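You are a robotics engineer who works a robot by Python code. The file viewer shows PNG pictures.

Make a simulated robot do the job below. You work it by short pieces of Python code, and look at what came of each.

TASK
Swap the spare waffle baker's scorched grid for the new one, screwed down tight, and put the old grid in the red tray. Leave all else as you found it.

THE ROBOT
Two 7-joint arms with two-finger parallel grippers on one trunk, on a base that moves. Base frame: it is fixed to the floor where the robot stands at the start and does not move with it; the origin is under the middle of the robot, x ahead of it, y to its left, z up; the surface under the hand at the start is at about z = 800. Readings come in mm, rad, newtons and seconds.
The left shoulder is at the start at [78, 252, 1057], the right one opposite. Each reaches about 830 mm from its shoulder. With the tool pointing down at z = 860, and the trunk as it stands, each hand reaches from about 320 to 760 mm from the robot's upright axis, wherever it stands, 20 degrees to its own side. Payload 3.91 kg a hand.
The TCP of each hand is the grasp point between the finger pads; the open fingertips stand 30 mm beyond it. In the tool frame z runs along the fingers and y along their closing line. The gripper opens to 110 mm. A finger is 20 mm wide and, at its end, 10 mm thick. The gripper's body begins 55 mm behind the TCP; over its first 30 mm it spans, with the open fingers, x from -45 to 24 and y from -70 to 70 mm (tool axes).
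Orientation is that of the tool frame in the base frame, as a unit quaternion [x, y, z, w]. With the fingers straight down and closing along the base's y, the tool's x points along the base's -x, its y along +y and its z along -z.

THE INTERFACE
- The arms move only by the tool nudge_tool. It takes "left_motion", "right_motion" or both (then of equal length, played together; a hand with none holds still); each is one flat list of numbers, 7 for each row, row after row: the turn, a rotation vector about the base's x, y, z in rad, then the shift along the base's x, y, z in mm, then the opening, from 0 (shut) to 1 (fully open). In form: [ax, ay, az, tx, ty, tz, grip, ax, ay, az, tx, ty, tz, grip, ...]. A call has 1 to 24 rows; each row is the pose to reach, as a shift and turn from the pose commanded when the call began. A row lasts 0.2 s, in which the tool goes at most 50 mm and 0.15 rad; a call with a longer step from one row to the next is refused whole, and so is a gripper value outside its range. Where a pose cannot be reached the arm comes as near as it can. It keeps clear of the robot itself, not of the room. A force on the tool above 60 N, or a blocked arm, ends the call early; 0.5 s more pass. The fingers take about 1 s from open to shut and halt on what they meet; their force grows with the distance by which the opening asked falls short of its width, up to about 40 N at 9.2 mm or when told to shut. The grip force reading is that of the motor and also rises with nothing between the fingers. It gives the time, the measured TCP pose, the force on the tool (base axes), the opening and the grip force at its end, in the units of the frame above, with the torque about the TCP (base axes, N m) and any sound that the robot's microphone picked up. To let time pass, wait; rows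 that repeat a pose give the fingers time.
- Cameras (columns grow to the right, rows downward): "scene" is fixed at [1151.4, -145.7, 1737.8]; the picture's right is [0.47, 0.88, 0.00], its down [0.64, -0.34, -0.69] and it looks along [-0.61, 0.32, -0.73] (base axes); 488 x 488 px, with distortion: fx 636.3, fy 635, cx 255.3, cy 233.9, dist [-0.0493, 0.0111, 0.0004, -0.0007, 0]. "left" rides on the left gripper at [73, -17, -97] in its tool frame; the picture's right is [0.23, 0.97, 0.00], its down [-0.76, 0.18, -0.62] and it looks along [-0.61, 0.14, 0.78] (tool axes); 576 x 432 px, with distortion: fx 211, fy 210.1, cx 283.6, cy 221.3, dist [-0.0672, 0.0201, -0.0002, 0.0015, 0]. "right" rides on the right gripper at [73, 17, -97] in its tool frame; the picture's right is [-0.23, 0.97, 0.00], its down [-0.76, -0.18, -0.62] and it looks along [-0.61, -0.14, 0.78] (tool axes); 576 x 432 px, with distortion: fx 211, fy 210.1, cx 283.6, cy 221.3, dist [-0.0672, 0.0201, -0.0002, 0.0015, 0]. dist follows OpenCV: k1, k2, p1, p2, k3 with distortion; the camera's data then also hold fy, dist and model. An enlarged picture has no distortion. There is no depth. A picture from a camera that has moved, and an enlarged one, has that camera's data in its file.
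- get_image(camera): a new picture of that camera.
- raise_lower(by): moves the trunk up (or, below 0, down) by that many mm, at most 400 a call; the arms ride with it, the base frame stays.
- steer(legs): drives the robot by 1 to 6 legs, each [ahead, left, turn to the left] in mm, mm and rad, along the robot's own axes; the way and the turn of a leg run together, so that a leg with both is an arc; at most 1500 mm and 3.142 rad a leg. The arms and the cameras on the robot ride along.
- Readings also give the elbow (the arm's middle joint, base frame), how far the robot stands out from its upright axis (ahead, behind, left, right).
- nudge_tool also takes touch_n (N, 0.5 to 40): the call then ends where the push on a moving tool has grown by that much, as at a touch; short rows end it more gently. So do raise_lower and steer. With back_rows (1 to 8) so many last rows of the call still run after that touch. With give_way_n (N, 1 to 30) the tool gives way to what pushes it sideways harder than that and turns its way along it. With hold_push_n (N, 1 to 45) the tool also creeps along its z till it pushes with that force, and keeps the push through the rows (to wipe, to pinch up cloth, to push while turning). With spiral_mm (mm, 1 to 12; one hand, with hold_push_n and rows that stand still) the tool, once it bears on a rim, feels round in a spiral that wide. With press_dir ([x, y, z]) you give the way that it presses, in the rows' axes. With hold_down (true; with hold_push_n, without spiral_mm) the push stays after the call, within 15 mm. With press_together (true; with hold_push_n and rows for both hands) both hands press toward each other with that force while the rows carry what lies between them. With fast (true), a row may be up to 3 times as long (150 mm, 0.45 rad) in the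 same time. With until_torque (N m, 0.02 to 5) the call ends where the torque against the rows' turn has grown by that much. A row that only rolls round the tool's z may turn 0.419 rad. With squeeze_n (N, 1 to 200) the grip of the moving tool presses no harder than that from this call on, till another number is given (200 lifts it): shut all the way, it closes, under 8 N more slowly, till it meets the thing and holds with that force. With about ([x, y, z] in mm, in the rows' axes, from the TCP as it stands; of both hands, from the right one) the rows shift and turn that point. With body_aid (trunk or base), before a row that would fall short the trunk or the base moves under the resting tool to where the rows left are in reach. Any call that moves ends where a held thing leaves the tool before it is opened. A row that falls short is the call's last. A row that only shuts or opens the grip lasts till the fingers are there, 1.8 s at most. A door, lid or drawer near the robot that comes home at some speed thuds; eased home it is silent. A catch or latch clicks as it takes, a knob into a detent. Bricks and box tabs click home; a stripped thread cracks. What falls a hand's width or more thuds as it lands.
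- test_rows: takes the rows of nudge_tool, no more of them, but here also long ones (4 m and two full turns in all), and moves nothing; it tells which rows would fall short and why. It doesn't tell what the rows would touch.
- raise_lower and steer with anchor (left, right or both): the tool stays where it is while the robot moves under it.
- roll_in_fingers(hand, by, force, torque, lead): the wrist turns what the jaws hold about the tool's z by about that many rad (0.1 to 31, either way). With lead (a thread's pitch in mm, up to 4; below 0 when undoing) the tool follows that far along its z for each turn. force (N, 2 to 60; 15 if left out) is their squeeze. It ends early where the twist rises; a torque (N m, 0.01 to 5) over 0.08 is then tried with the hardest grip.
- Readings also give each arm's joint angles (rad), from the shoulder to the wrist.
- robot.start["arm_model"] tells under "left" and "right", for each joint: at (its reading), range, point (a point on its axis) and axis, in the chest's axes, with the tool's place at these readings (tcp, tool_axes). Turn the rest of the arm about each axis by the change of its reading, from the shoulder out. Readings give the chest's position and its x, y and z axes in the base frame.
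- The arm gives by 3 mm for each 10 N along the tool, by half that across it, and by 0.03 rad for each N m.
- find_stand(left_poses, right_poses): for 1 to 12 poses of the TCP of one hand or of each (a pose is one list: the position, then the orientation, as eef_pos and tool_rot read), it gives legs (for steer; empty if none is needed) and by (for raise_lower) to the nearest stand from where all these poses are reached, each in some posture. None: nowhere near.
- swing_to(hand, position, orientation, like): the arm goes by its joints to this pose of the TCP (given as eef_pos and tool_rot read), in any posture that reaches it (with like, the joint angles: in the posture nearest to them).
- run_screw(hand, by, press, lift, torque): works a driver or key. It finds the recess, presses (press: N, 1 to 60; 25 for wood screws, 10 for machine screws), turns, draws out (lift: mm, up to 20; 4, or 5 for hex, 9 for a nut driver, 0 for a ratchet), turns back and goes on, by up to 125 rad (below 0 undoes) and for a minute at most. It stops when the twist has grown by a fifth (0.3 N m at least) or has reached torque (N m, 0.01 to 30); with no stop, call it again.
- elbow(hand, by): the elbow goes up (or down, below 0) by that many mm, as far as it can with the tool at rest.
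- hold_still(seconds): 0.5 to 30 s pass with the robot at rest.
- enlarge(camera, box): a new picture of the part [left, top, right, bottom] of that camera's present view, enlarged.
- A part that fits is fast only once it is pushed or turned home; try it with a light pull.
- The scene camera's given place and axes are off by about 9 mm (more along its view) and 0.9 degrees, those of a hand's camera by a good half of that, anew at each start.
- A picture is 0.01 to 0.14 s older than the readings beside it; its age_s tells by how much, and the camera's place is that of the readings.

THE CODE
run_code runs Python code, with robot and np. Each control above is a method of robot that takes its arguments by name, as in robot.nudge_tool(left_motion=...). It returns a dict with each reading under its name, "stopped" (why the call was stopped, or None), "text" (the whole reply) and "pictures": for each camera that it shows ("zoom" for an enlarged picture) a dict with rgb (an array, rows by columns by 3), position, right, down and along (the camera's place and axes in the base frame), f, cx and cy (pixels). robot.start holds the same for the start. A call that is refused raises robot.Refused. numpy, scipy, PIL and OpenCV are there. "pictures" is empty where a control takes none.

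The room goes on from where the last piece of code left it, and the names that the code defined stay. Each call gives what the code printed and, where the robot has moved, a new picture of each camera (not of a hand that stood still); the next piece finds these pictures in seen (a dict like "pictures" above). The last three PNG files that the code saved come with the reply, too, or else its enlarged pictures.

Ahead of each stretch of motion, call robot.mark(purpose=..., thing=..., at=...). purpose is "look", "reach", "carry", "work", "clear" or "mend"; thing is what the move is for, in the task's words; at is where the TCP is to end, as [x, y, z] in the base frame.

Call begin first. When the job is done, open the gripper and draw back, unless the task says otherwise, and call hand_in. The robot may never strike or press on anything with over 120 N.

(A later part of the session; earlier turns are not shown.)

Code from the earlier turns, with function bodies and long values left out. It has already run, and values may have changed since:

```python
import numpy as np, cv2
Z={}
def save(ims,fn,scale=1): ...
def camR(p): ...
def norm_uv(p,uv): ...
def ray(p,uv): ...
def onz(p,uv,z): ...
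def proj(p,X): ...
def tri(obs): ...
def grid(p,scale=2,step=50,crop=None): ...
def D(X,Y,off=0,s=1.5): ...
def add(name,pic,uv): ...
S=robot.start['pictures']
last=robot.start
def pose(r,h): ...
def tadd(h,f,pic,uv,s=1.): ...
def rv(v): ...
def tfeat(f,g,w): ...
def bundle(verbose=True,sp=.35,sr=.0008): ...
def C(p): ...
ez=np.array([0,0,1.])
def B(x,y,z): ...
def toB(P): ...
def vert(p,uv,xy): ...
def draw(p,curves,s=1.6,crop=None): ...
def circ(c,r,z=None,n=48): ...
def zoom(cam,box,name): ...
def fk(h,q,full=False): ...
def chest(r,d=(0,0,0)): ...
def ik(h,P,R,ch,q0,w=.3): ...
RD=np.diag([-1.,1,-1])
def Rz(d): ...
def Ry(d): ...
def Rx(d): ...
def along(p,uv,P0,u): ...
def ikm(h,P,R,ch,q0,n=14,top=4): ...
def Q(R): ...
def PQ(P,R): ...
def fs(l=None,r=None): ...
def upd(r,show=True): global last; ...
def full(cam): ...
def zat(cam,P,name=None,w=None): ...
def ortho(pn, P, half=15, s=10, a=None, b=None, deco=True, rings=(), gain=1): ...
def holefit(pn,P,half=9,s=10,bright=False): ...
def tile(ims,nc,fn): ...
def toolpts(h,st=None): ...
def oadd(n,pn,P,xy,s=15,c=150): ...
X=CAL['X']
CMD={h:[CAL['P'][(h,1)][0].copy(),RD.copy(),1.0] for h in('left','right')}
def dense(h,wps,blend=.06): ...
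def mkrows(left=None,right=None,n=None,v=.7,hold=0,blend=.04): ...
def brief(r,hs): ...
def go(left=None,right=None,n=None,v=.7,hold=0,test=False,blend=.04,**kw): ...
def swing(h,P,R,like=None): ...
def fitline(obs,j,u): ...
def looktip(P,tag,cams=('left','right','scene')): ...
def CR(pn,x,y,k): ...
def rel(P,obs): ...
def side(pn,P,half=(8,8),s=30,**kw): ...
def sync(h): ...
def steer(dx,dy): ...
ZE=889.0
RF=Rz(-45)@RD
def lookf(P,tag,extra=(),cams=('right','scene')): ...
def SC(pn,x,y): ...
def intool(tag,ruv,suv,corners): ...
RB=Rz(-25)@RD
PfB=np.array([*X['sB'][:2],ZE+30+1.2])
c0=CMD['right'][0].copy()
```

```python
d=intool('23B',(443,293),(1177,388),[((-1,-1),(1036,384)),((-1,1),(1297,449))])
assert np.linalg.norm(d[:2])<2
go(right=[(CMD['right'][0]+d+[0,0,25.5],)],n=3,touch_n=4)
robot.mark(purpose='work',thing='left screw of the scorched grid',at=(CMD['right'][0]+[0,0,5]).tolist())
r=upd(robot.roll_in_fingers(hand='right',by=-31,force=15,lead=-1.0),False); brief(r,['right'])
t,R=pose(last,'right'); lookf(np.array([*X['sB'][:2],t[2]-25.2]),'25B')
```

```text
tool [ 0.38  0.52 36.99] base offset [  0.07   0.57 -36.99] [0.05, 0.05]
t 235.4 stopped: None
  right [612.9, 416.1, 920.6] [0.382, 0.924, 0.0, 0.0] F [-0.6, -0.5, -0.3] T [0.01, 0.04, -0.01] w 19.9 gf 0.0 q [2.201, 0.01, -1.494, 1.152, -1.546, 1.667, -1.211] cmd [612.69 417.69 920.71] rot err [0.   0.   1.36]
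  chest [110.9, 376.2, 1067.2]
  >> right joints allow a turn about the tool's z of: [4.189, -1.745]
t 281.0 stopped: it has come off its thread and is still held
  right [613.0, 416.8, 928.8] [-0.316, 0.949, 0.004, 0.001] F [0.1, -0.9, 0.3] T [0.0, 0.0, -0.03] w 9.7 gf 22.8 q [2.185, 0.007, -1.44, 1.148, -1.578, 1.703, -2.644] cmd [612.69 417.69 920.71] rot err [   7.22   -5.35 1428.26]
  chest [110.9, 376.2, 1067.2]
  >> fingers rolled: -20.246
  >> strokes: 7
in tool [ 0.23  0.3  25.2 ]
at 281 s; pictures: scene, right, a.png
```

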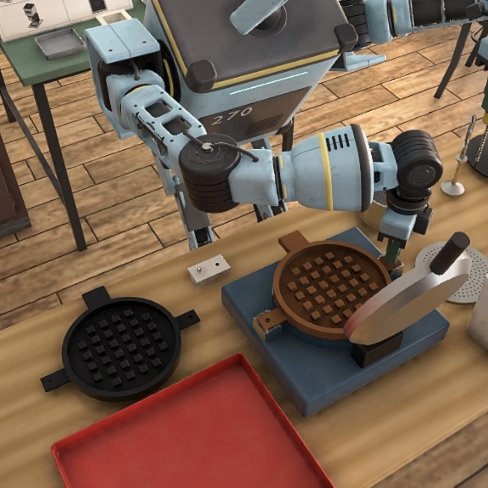

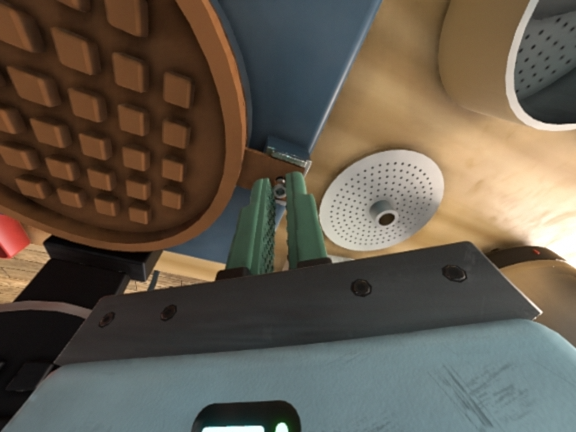

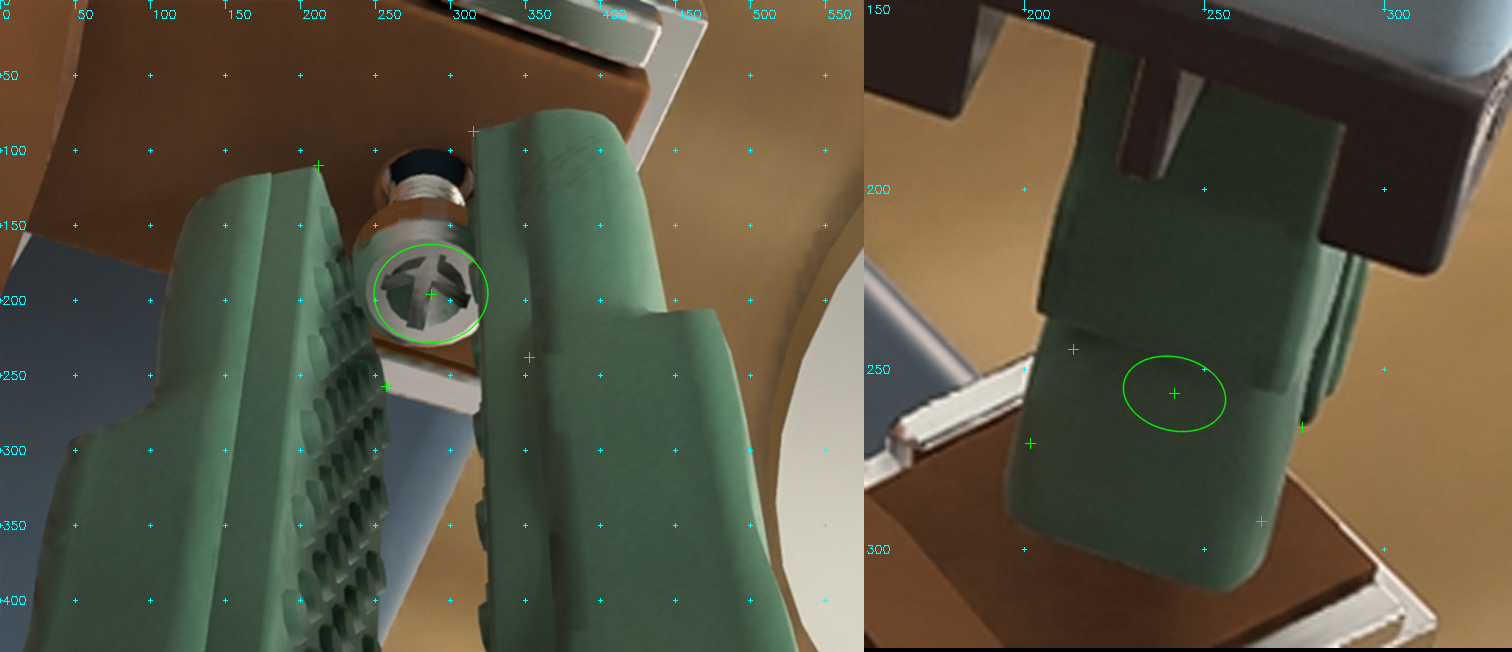

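```python
sync('right'); CMD['right'][2]=0
Ph2=X['h2']+[0,0,30+15]
robot.mark(purpose='carry',thing='left screw',at=(X['h2']+[0,0,32]).tolist())
c0=CMD['right'][0].copy()
go(right=[(c0+[0,0,14],)],n=3,squeeze_n=20)
go(right=[(c0+[-5,-5,50],),(Ph2+[25,30,112],),(Ph2+[0,0,45],RB),(Ph2,)],hold=1,blend=.03)
t,R=pose(last,'right'); lookf(X['h2'],'27h',extra=[[t+R[:,2]*25.2],[t+R[:,2]*38.6]])
```

```text
t 282.0 stopped: None
  right [613.7, 417.1, 942.0] [-0.316, 0.949, 0.004, 0.001] F [0.1, 0.6, 0.6] T [0.01, -0.02, 0.02] w 9.7 gf 22.9 q [2.206, 0.002, -1.428, 1.138, -1.566, 1.723, -2.646] cmd [613.  416.8 942.8] rot err [0. 0. 0.]
  chest [111.0, 376.2, 1067.2]
  >> right joints allow a turn about the tool's z of: [5.585, -0.349]
t 286.8 stopped: None
  right [421.8, 166.5, 858.1] [0.215, 0.977, 0.0, -0.001] F [0.3, -0.3, 1.0] T [0.04, -0.01, -0.01] w 9.7 gf 22.3 q [2.098, 0.963, -1.553, 2.367, -1.597, 1.576, -1.307] cmd [422.04 166.28 858.88] rot err [0.43 1.95 3.11]
  chest [112.3, 375.5, 1066.0]
  >> right joints allow a turn about the tool's z of: [4.189, -1.571]
in tool [-0.4  -0.08 44.22]
at 287 s; pictures: scene, right, a.png
```

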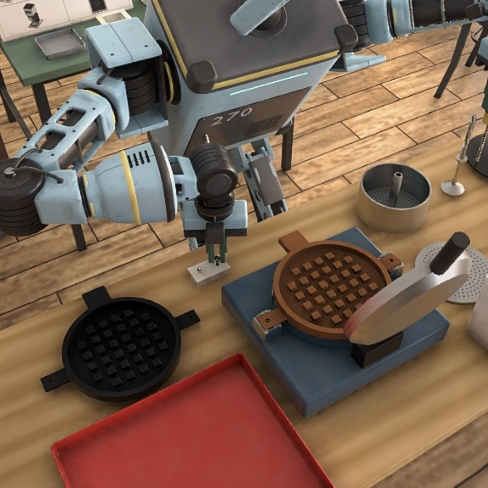

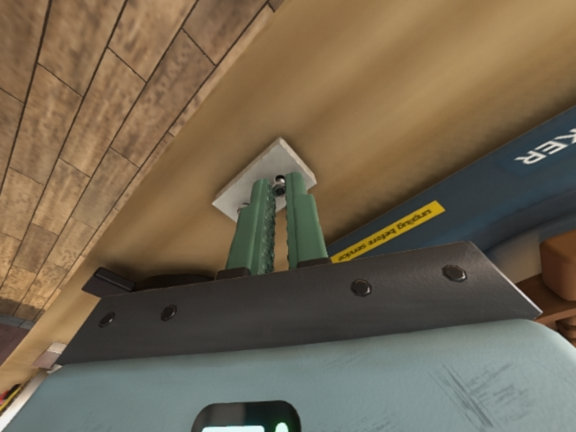

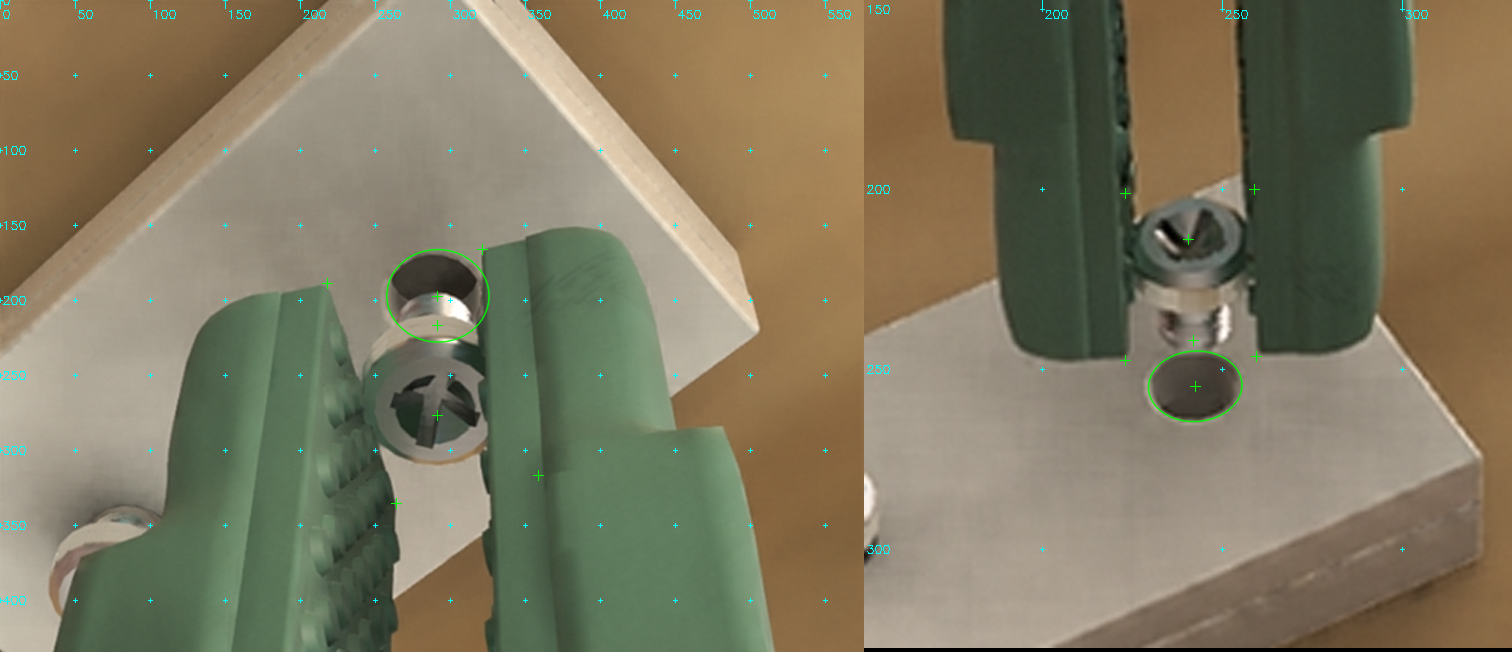

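```python
cn=[((-1,-1),(1128,357)),((-1,1),(1258,353))]
dh=intool('27h',(435,409),(1191,235),cn); dt=intool('27h',(437,321),(1196,331),cn); do=intool('27h',(434,296),(1193,386),cn); e=do-dt; print(e)
assert np.linalg.norm(e[:2])<2
c0=CMD['right'][0].copy()
go(right=[(c0+[e[0],e[1],-4],),(c0+e+[0,0,-6.2],)],n=5,hold=2,touch_n=5)
if last['right_eef_pos'][2]<848:
    robot.mark(purpose='clear',thing='left screw',at=(CMD['right'][0]+[0,0,30]).tolist())
    go(right=[(None,None,.18)],n=1)
lookf(X['h2']+[0,0,7.4],'29h')
```

```text
tool [ 0.35 -0.   25.52] base offset [ -0.37   0.15 -25.52] [0.02, 0.02]
tool [ 0.5   0.07 38.37] base offset [ -0.5    0.29 -38.37] [0.05, 0.05]
tool [-0.49 -0.43 44.54] base offset [  0.18  -0.57 -44.54] [0.03, 0.03]
[ 0.68 -0.86 -6.18]
t 288.4 stopped: None
  right [423.1, 165.2, 847.9] [0.215, 0.977, 0.001, -0.001] F [-0.1, -0.2, 0.4] T [-0.03, 0.01, -0.03] w 9.7 gf 22.2 q [2.072, 0.965, -1.567, 2.365, -1.634, 1.56, -1.312] cmd [422.72 165.42 846.5 ] rot err [2.38 1.52 3.11]
  chest [112.3, 375.4, 1066.0]
  >> left_mean force: [-0.49, 0.35, -1.07]
  >> right_mean force: [-0.1, 0.06, 0.36]
  >> right joints allow a turn about the tool's z of: [4.189, -1.571]
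t 289.0 stopped: None
  right [423.1, 165.2, 847.9] [0.214, 0.977, 0.001, -0.002] F [0.3, 0.3, 0.3] T [-0.02, 0.0, 0.01] w 19.6 gf 0.1 q [2.072, 0.965, -1.567, 2.365, -1.634, 1.56, -1.312] cmd [422.72 165.42 846.5 ] rot err [2.82 3.47 5.07]
  chest [112.3, 375.4, 1065.9]
  >> left_mean force: [-0.28, -0.01, -0.97]
  >> right_mean force: [0.31, 0.26, -0.12]
  >> right joints allow a turn about the tool's z of: [4.189, -1.571]
in tool [ 1.3   0.51 26.63]
at 289 s; pictures: scene, right, a.png
```

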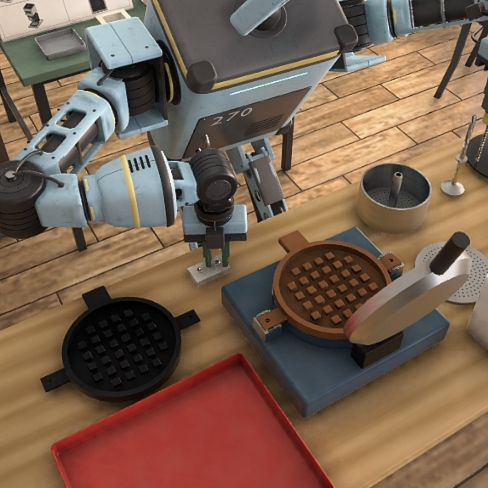

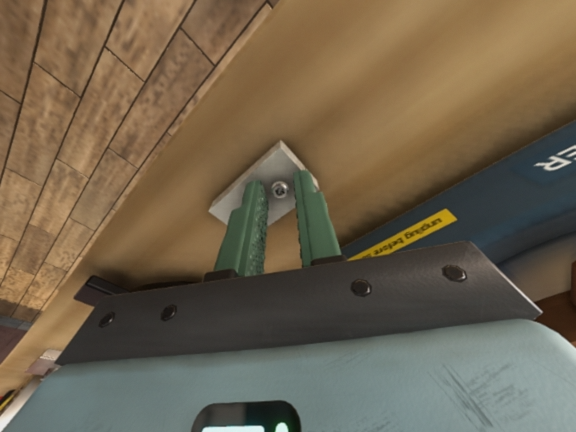

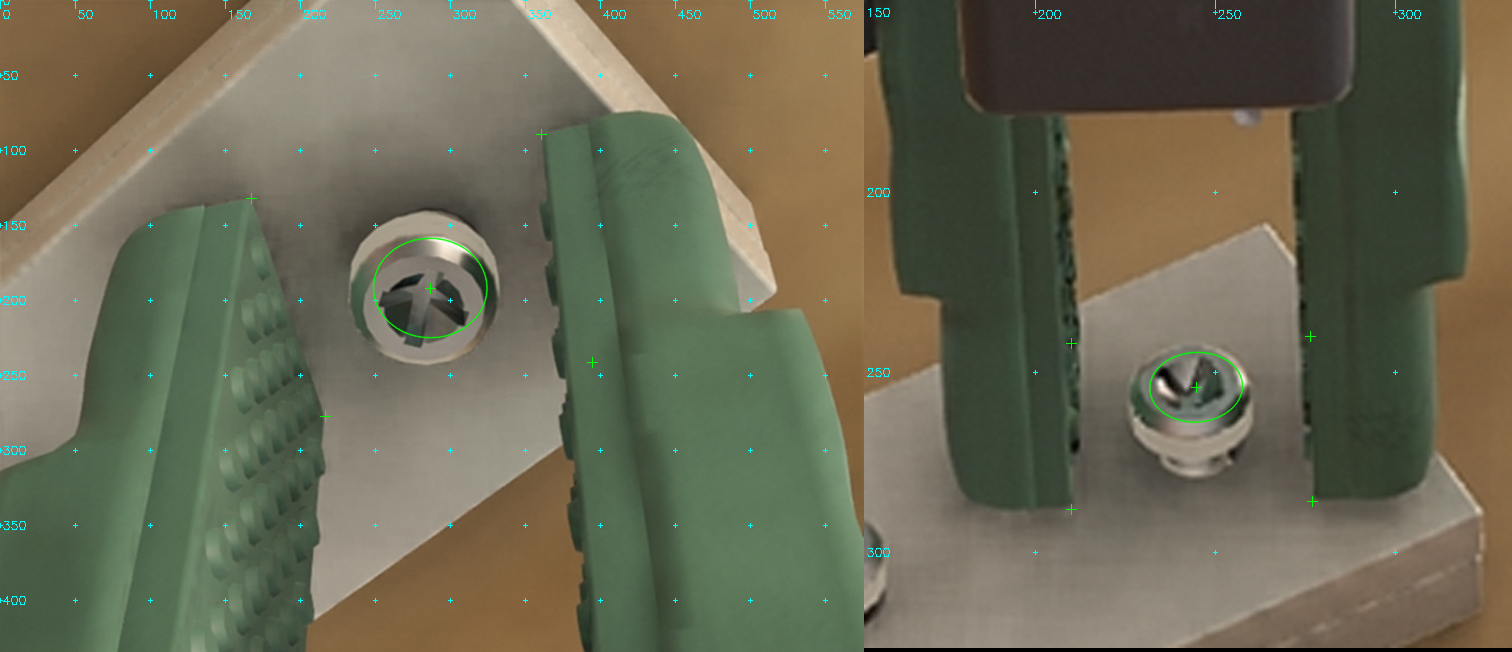

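```python
st9=Z['l9A']['st']; L9=dict(S['left']);L9['st']=st9;L9=C(L9)
c1,e1=tri([(C('tray'),D(1219,398,732)),(L9,(251,101))]);print(c1,e1)
c2=onz(C('tray'),D(760,631,732),c1[2]); c3=onz(L9,(91,224),c1[2]); print(c2,c3,np.linalg.norm(c1-c2),np.linalg.norm(c3-c2)); cT=(c1+c3)/2; print(cT)
cB=(X['sA']+X['sB'])/2; ey=X['sB']-X['sA']; ey[2]=0; ey/=np.linalg.norm(ey); ex=np.cross(ey,ez); YB=np.degrees(np.arctan2(ex[1],ex[0])); print(cB,YB)
RG=Rz(YB)@Ry(-25)@RD
PG=B(-122,0,912.5)
robot.mark(purpose='reach',thing='scorched grid',at=PG.tolist())
c0=CMD['right'][0].copy()
go(right=[(c0+[0,0,35],),(c0+[15,40,105],None,.4),(PG-RG[:,2]*50,RG,.56),(PG,)],hold=2,blend=.03)
F0=np.array(last['right_mean force']);T0=np.array(last['right_ft_torque'])
tab=[B(-98,-21,901),B(-136,-21,901),B(-136,21,901),B(-98,21,901)]
pr=zat('right',B(-110,0,901),'r30',w=220); ps=zat('scene',B(0,0,901),'s30',w=175)
save([draw(Z[pr],[tab,circ(cB,100,903)],1.5),draw(Z[ps],[circ(cB,100,903)],1.4)],'a.png')
```

```text
[623.89 112.92 824.19] [0.3, 0.3]
[ 645.64 -212.82  824.19] [ 928.83 -202.28  824.19] 326.4653783678071 283.38691979820135
[776.36 -44.68 824.19]
[620.12 289.61 893.05] 3.3662364874092736
t 292.1 stopped: None
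  right [499.3, 283.3, 913.4] [-0.028, 0.976, 0.008, 0.217] F [0.2, 1.0, -0.2] T [0.0, 0.02, 0.04] w 62.4 gf 0.0 q [2.236, 0.576, -1.569, 2.257, -1.909, 1.58, -1.522] cmd [498.33 282.45 912.5 ] rot err [ 3.53 -1.12 -0.62]
  chest [112.2, 375.4, 1066.4]
  >> left_mean force: [-0.3, 0.07, -0.79]
  >> right_mean force: [0.62, 0.06, 0.18]
  >> right joints allow a turn about the tool's z of: [4.712, -1.571]
at 292 s; pictures: scene, right, a.png
```

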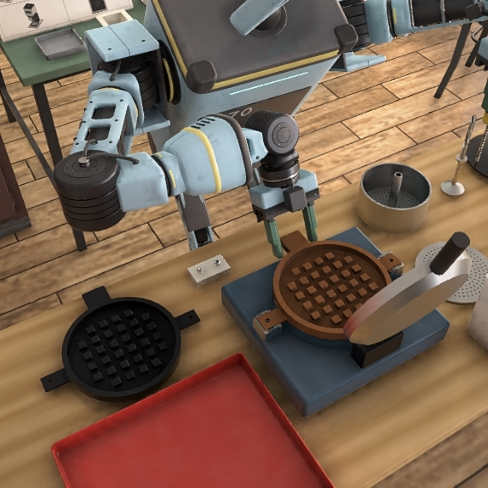

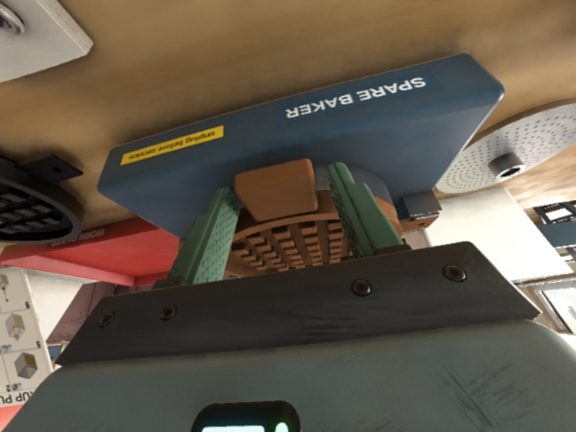

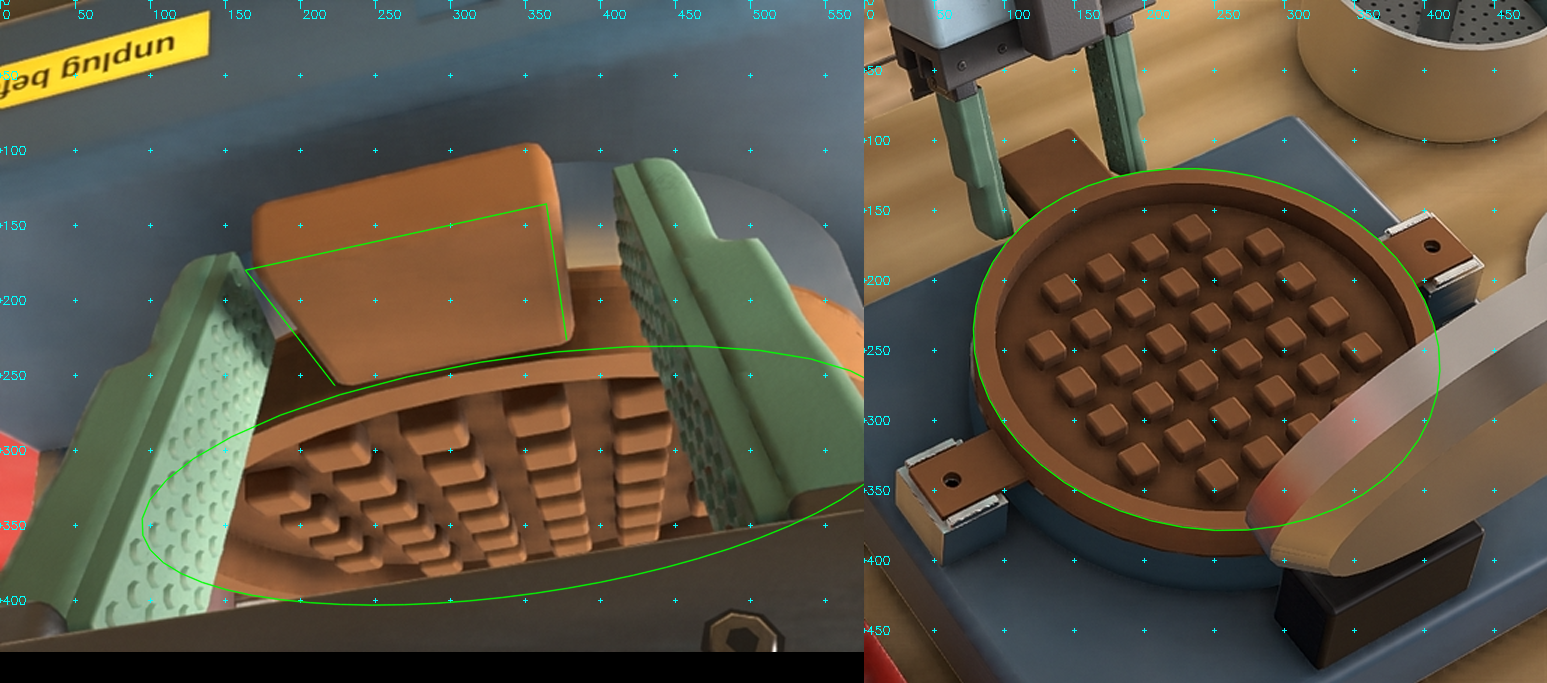

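```python
pA0=zat('scene',X['sA'],'s30A'); pB0=zat('scene',X['sB'],'s30B')
go(right=[(None,None,0)],n=1,squeeze_n=200)
seat=pose(last,'right'); box=[190,120,410,285]; zoom('right',box,'r31')
robot.mark(purpose='carry',thing='scorched grid',at=[672,-51,840])
go(right=[(PG+[0,0,15],)],n=4,hold=3)
zoom('right',box,'r32'); ps=zat('scene',B(0,0,901),'s32',w=175)
print(np.array(last['right_mean force'])-F0)
save([grid(Z['r31'],1.3),grid(Z['r32'],1.3)],'a.png'); save([draw(Z[ps],[circ(cB,100,918)],1.6)],'b.png')
```

```text
t 293.2 stopped: None
  right [497.3, 281.7, 911.8] [-0.028, 0.976, 0.008, 0.217] F [-1.0, -0.6, -1.2] T [0.01, 0.01, -0.02] w 43.7 gf 40.0 q [2.236, 0.574, -1.569, 2.258, -1.909, 1.581, -1.518] cmd [498.33 282.45 912.5 ] rot err [ 3.53 -1.12 -0.62]
  chest [112.2, 375.4, 1066.4]
  >> left_mean force: [0.1, -0.23, -0.89]
  >> right_mean force: [-0.28, -0.43, -0.28]
  >> right joints allow a turn about the tool's z of: [4.712, -1.571]
t 294.8 stopped: None
  right [499.2, 282.4, 925.8] [-0.029, 0.976, 0.006, 0.214] F [-0.3, -0.3, -4.6] T [-0.05, 0.45, -0.02] w 43.7 gf 39.9 q [2.258, 0.571, -1.543, 2.246, -1.868, 1.599, -1.531] cmd [498.33 282.45 927.5 ] rot err [-0.97  4.61  0.5 ]
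  chest [112.5, 375.4, 1066.4]
  >> left_mean force: [-0.09, 0.2, -1.01]
  >> right_mean force: [-0.06, 0.14, -4.79]
  >> right joints allow a turn about the tool's z of: [4.712, -1.571]
[-0.68  0.08 -4.97]
at 295 s; pictures: scene, right, a.png, b.png
```

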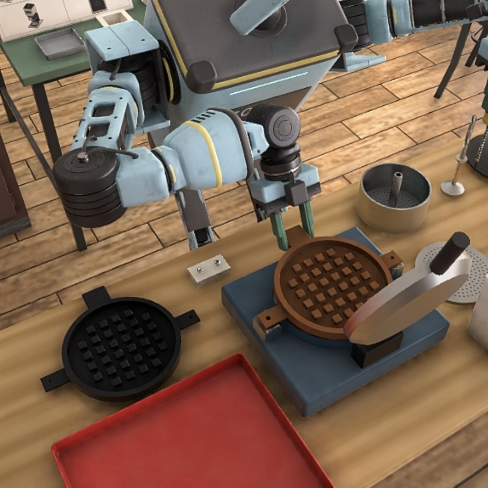

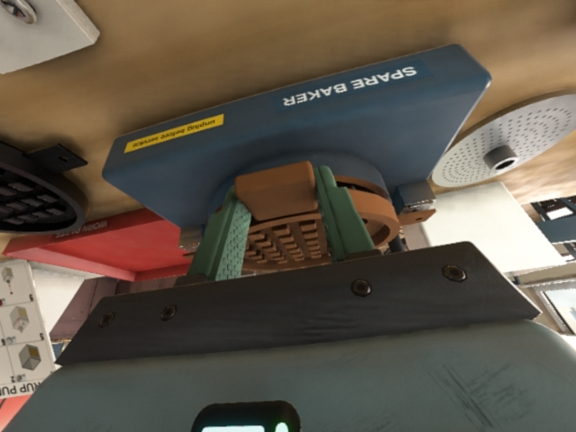

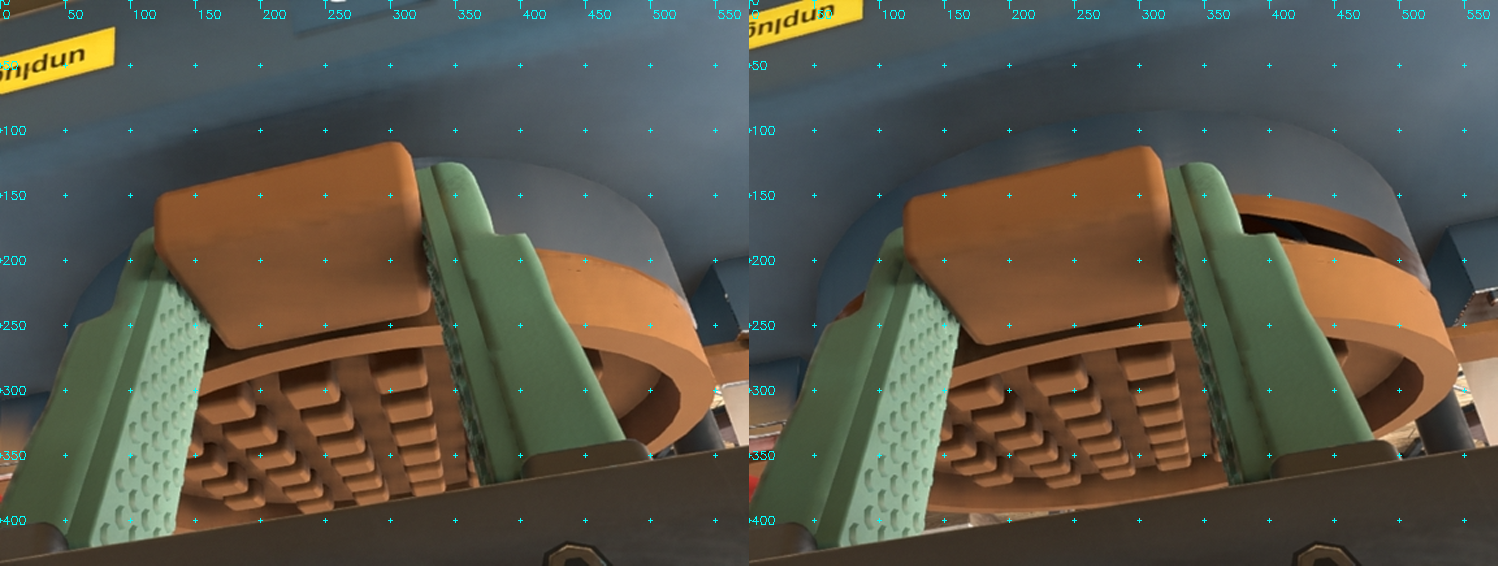

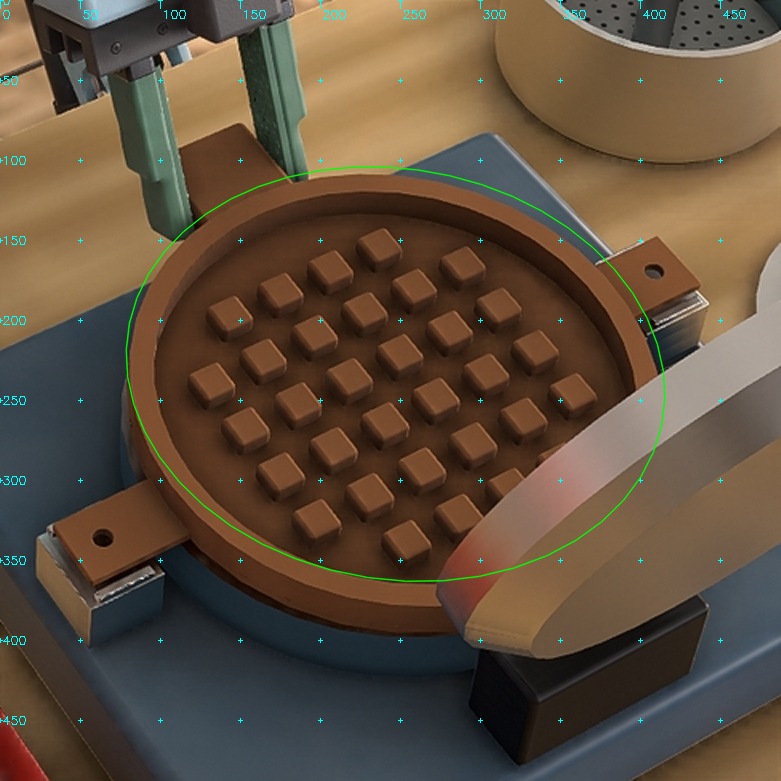

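```python
go(right=[(PG+[0,0,25],)],n=3,hold=4)
zoom('right',box,'r33'); ps=zat('scene',B(0,0,901),'s33',w=175)
print(np.array(last['right_mean force'])-F0)
save([grid(Z['r32'],1.3),grid(Z['r33'],1.3)],'a.png'); 
pl=zat('left',B(0,60,890),'l33',w=200)
save([draw(Z[ps],[circ(cB,100,928)],1.6),grid(Z[pl],1.5)],'b.png')
```

```text
t 296.3 stopped: None
  right [498.2, 283.2, 935.7] [-0.028, 0.976, 0.006, 0.214] F [0.1, -0.4, -4.8] T [0.01, 0.49, -0.02] w 43.7 gf 40.0 q [2.274, 0.567, -1.527, 2.243, -1.841, 1.611, -1.534] cmd [498.33 282.45 937.5 ] rot err [-0.54  4.62 -1.45]
  chest [112.5, 375.3, 1066.4]
  >> left_mean force: [-0.31, 0.02, -1.18]
  >> right_mean force: [-0.08, 0.07, -5.15]
  >> right joints allow a turn about the tool's z of: [4.712, -1.396]
[-0.7   0.01 -5.33]
at 296 s; pictures: scene, right, a.png, b.png
```

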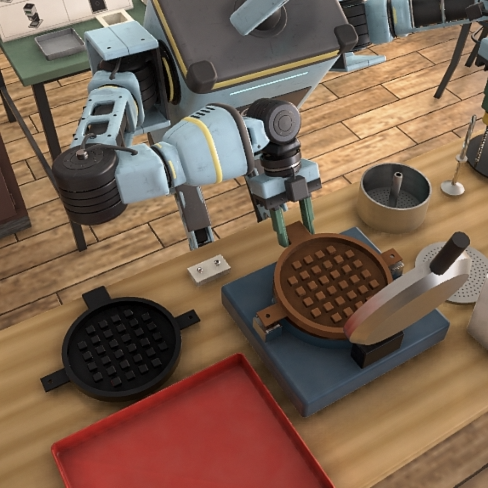

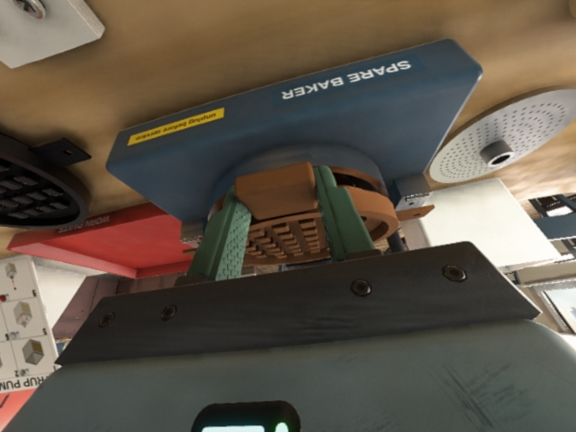

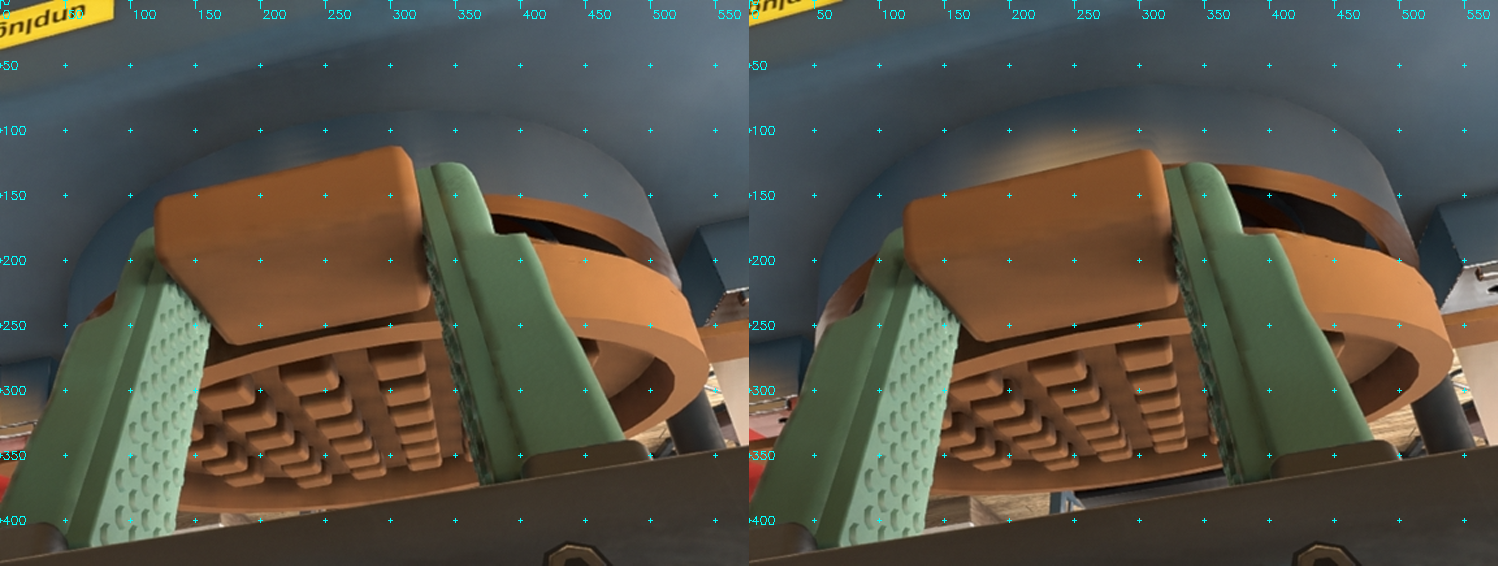

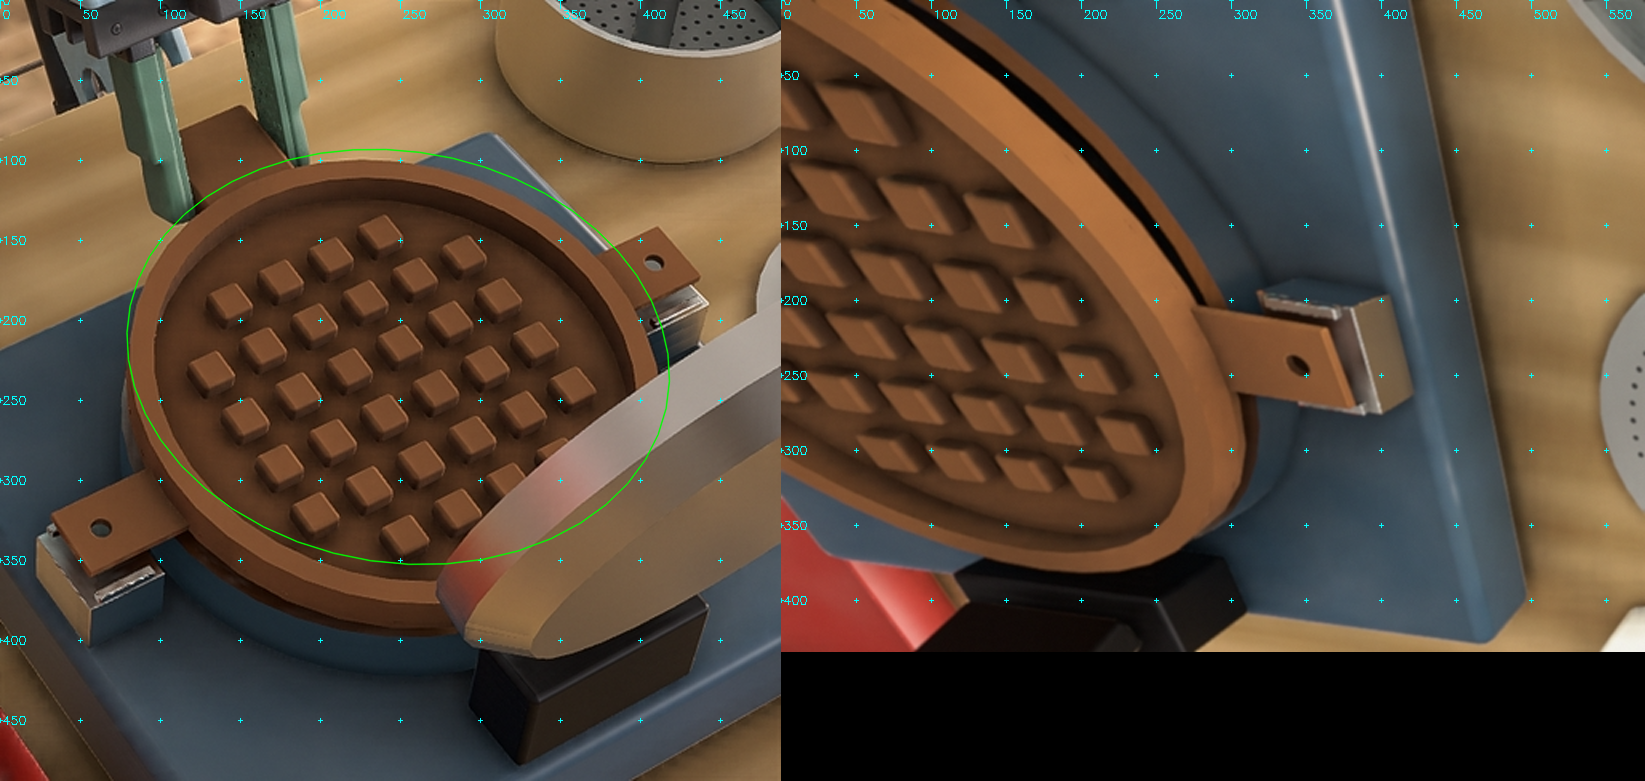

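```python
RG2=Rz(YB-90)@RD; PG2=B(-113.5,0,ZE+30+1.2)
robot.mark(purpose='mend',thing='scorched grid',at=PG2.tolist())
go(right=[(PG+[0,0,.5],)],n=5,hold=1)
go(right=[(None,None,.56)],n=1)
wp=[(PG+[0,0,32],),(PG2+[0,0,30],RG2),(PG2+[0,0,18],)]
go(right=wp,hold=1,blend=.02)
tab=[B(-98,-22,901),B(-136,-22,901),B(-136,22,901),B(-98,22,901)]
pr=zat('right',B(-110,0,901),'r36',w=220); ps=zat('scene',B(0,0,901),'s36',w=175)
save([draw(Z[pr],[tab,circ(cB,100,903),circ(cB,91,903)],1.5),draw(Z[ps],[circ(cB,100,903),[B(0,-127.7,ZE)],[B(0,127.7,ZE)]],1.6)],'a.png')
```

```text
t 297.6 stopped: None
  right [499.3, 282.5, 914.1] [-0.029, 0.974, 0.007, 0.226] F [-1.1, -0.2, -1.3] T [0.0, -0.31, 0.03] w 43.8 gf 40.1 q [2.232, 0.574, -1.567, 2.269, -1.932, 1.59, -1.51] cmd [498.33 282.45 913.  ] rot err [  1.69 -19.61   0.9 ]
  chest [112.1, 375.4, 1066.4]
  >> right joints allow a turn about the tool's z of: [4.712, -1.571]
t 298.7 stopped: None
  right [499.6, 282.4, 914.0] [-0.029, 0.974, 0.007, 0.226] F [0.2, 0.1, 0.6] T [0.06, 0.02, 0.0] w 61.5 gf 0.0 q [2.231, 0.574, -1.567, 2.269, -1.934, 1.59, -1.51] cmd [498.33 282.45 913.  ] rot err [  1.69 -19.61   0.9 ]
  chest [112.3, 375.4, 1066.4]
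  >> left_mean force: [0.11, 0.48, -1.03]
  >> right_mean force: [0.27, 0.46, -1.07]
  >> right joints allow a turn about the tool's z of: [4.712, -1.571]
t 302.9 stopped: None
  right [508.4, 284.6, 936.6] [0.687, 0.727, 0.0, -0.002] F [-0.5, 0.2, -0.2] T [-0.01, -0.01, -0.01] w 61.5 gf 0.0 q [2.19, 0.508, -1.414, 1.916, -1.463, 1.726, -0.208] cmd [506.82 282.95 938.2 ] rot err [ 2.74  2.91 -2.19]
  chest [112.3, 375.4, 1065.9]
  >> right joints allow a turn about the tool's z of: [3.142, -2.793]
at 303 s; pictures: scene, right, a.png
```

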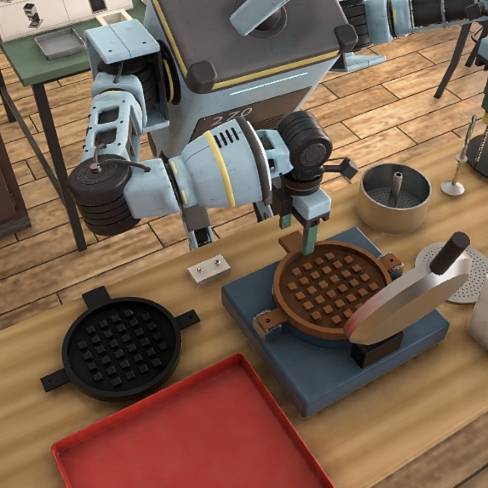

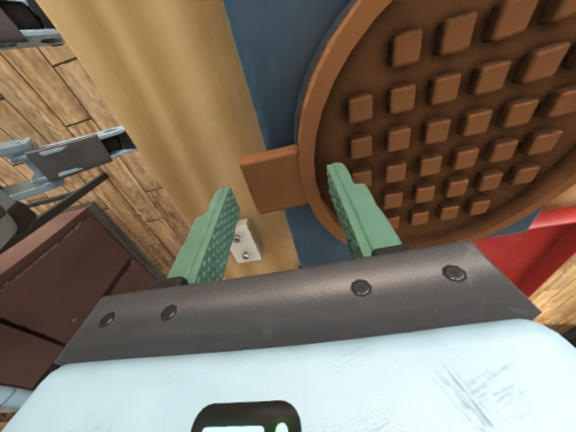

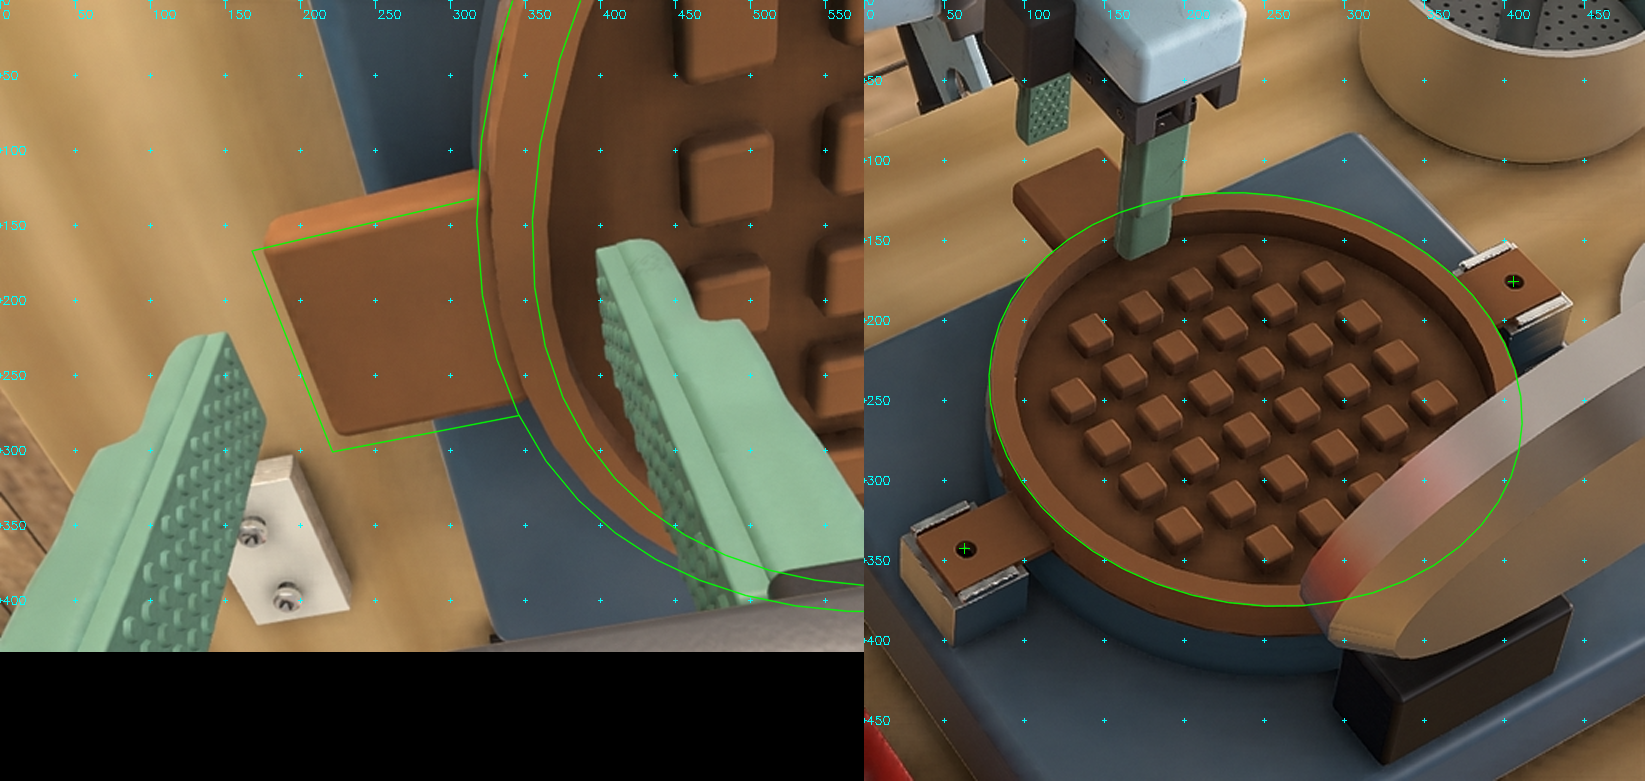

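```python
PG2=B(-112.7,0,ZE+30+.8)
go(right=[(PG2,)],n=3,hold=1,touch_n=6)
go(right=[(None,None,0)],n=1)
box=[200,60,480,270]; zoom('right',box,'r38'); seat2=CMD['right'][0].copy()
robot.mark(purpose='carry',thing='scorched grid',at=[689,-50,847])
go(right=[(PG2+[0,0,18],)],n=4,hold=3)
zoom('right',box,'r39'); ps=zat('scene',B(0,0,901),'s39',w=175)
save([grid(Z['r38'],1.3),grid(Z['r39'],1.3)],'a.png'); save([draw(Z[ps],[circ(cB,100,921)],1.6)],'b.png')
```

```text
t 304.3 stopped: stopped in row 3 (right hand): the force on the tool changed by as much as was asked; the commanded pose now lies on the row's line, as far along as the tool got
  right [507.3, 284.2, 928.6] [0.687, 0.727, 0.0, 0.0] F [1.0, 0.2, 0.8] T [0.03, -0.11, -0.02] w 61.6 gf 0.0 q [2.189, 0.511, -1.44, 1.922, -1.477, 1.7, -0.209] cmd [507.3 284.2 928.6] rot err [ 0.    0.   -2.19]
  chest [112.1, 375.4, 1066.2]
  >> right joints allow a turn about the tool's z of: [3.142, -2.793]
  >> stopped in row 3 (right hand): the force on the tool changed by as much as was asked; the commanded pose now lies on the row's line, as far along as the tool got
t 305.3 stopped: None
  right [507.1, 284.1, 928.6] [0.687, 0.726, 0.0, 0.0] F [-0.7, 0.0, 0.0] T [0.01, -0.02, -0.26] w 46.9 gf 40.2 q [2.189, 0.511, -1.44, 1.923, -1.477, 1.7, -0.208] cmd [507.3 284.2 928.6] rot err [ 0.    0.   -3.56]
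  chest [112.2, 375.4, 1066.3]
  >> left_mean force: [-0.08, 0.11, -0.86]
  >> right_mean force: [-0.39, -0.11, 0.56]
  >> right joints allow a turn about the tool's z of: [3.142, -2.793]
t 306.8 stopped: None
  right [506.7, 281.8, 936.0] [0.685, 0.729, -0.006, -0.005] F [-0.5, -0.1, -4.9] T [-0.05, 0.49, -0.1] w 46.9 gf 40.1 q [2.199, 0.511, -1.428, 1.911, -1.449, 1.717, -0.22] cmd [507.61 282.99 937.8 ] rot err [-1.87 15.5   3.46]
  chest [112.6, 375.3, 1066.2]
  >> left_mean force: [-0.22, 0.1, -0.5]
  >> right_mean force: [-0.09, -0.57, -5.26]
  >> right joints allow a turn about the tool's z of: [3.142, -2.793]
at 307 s; pictures: scene, right, a.png, b.png
```

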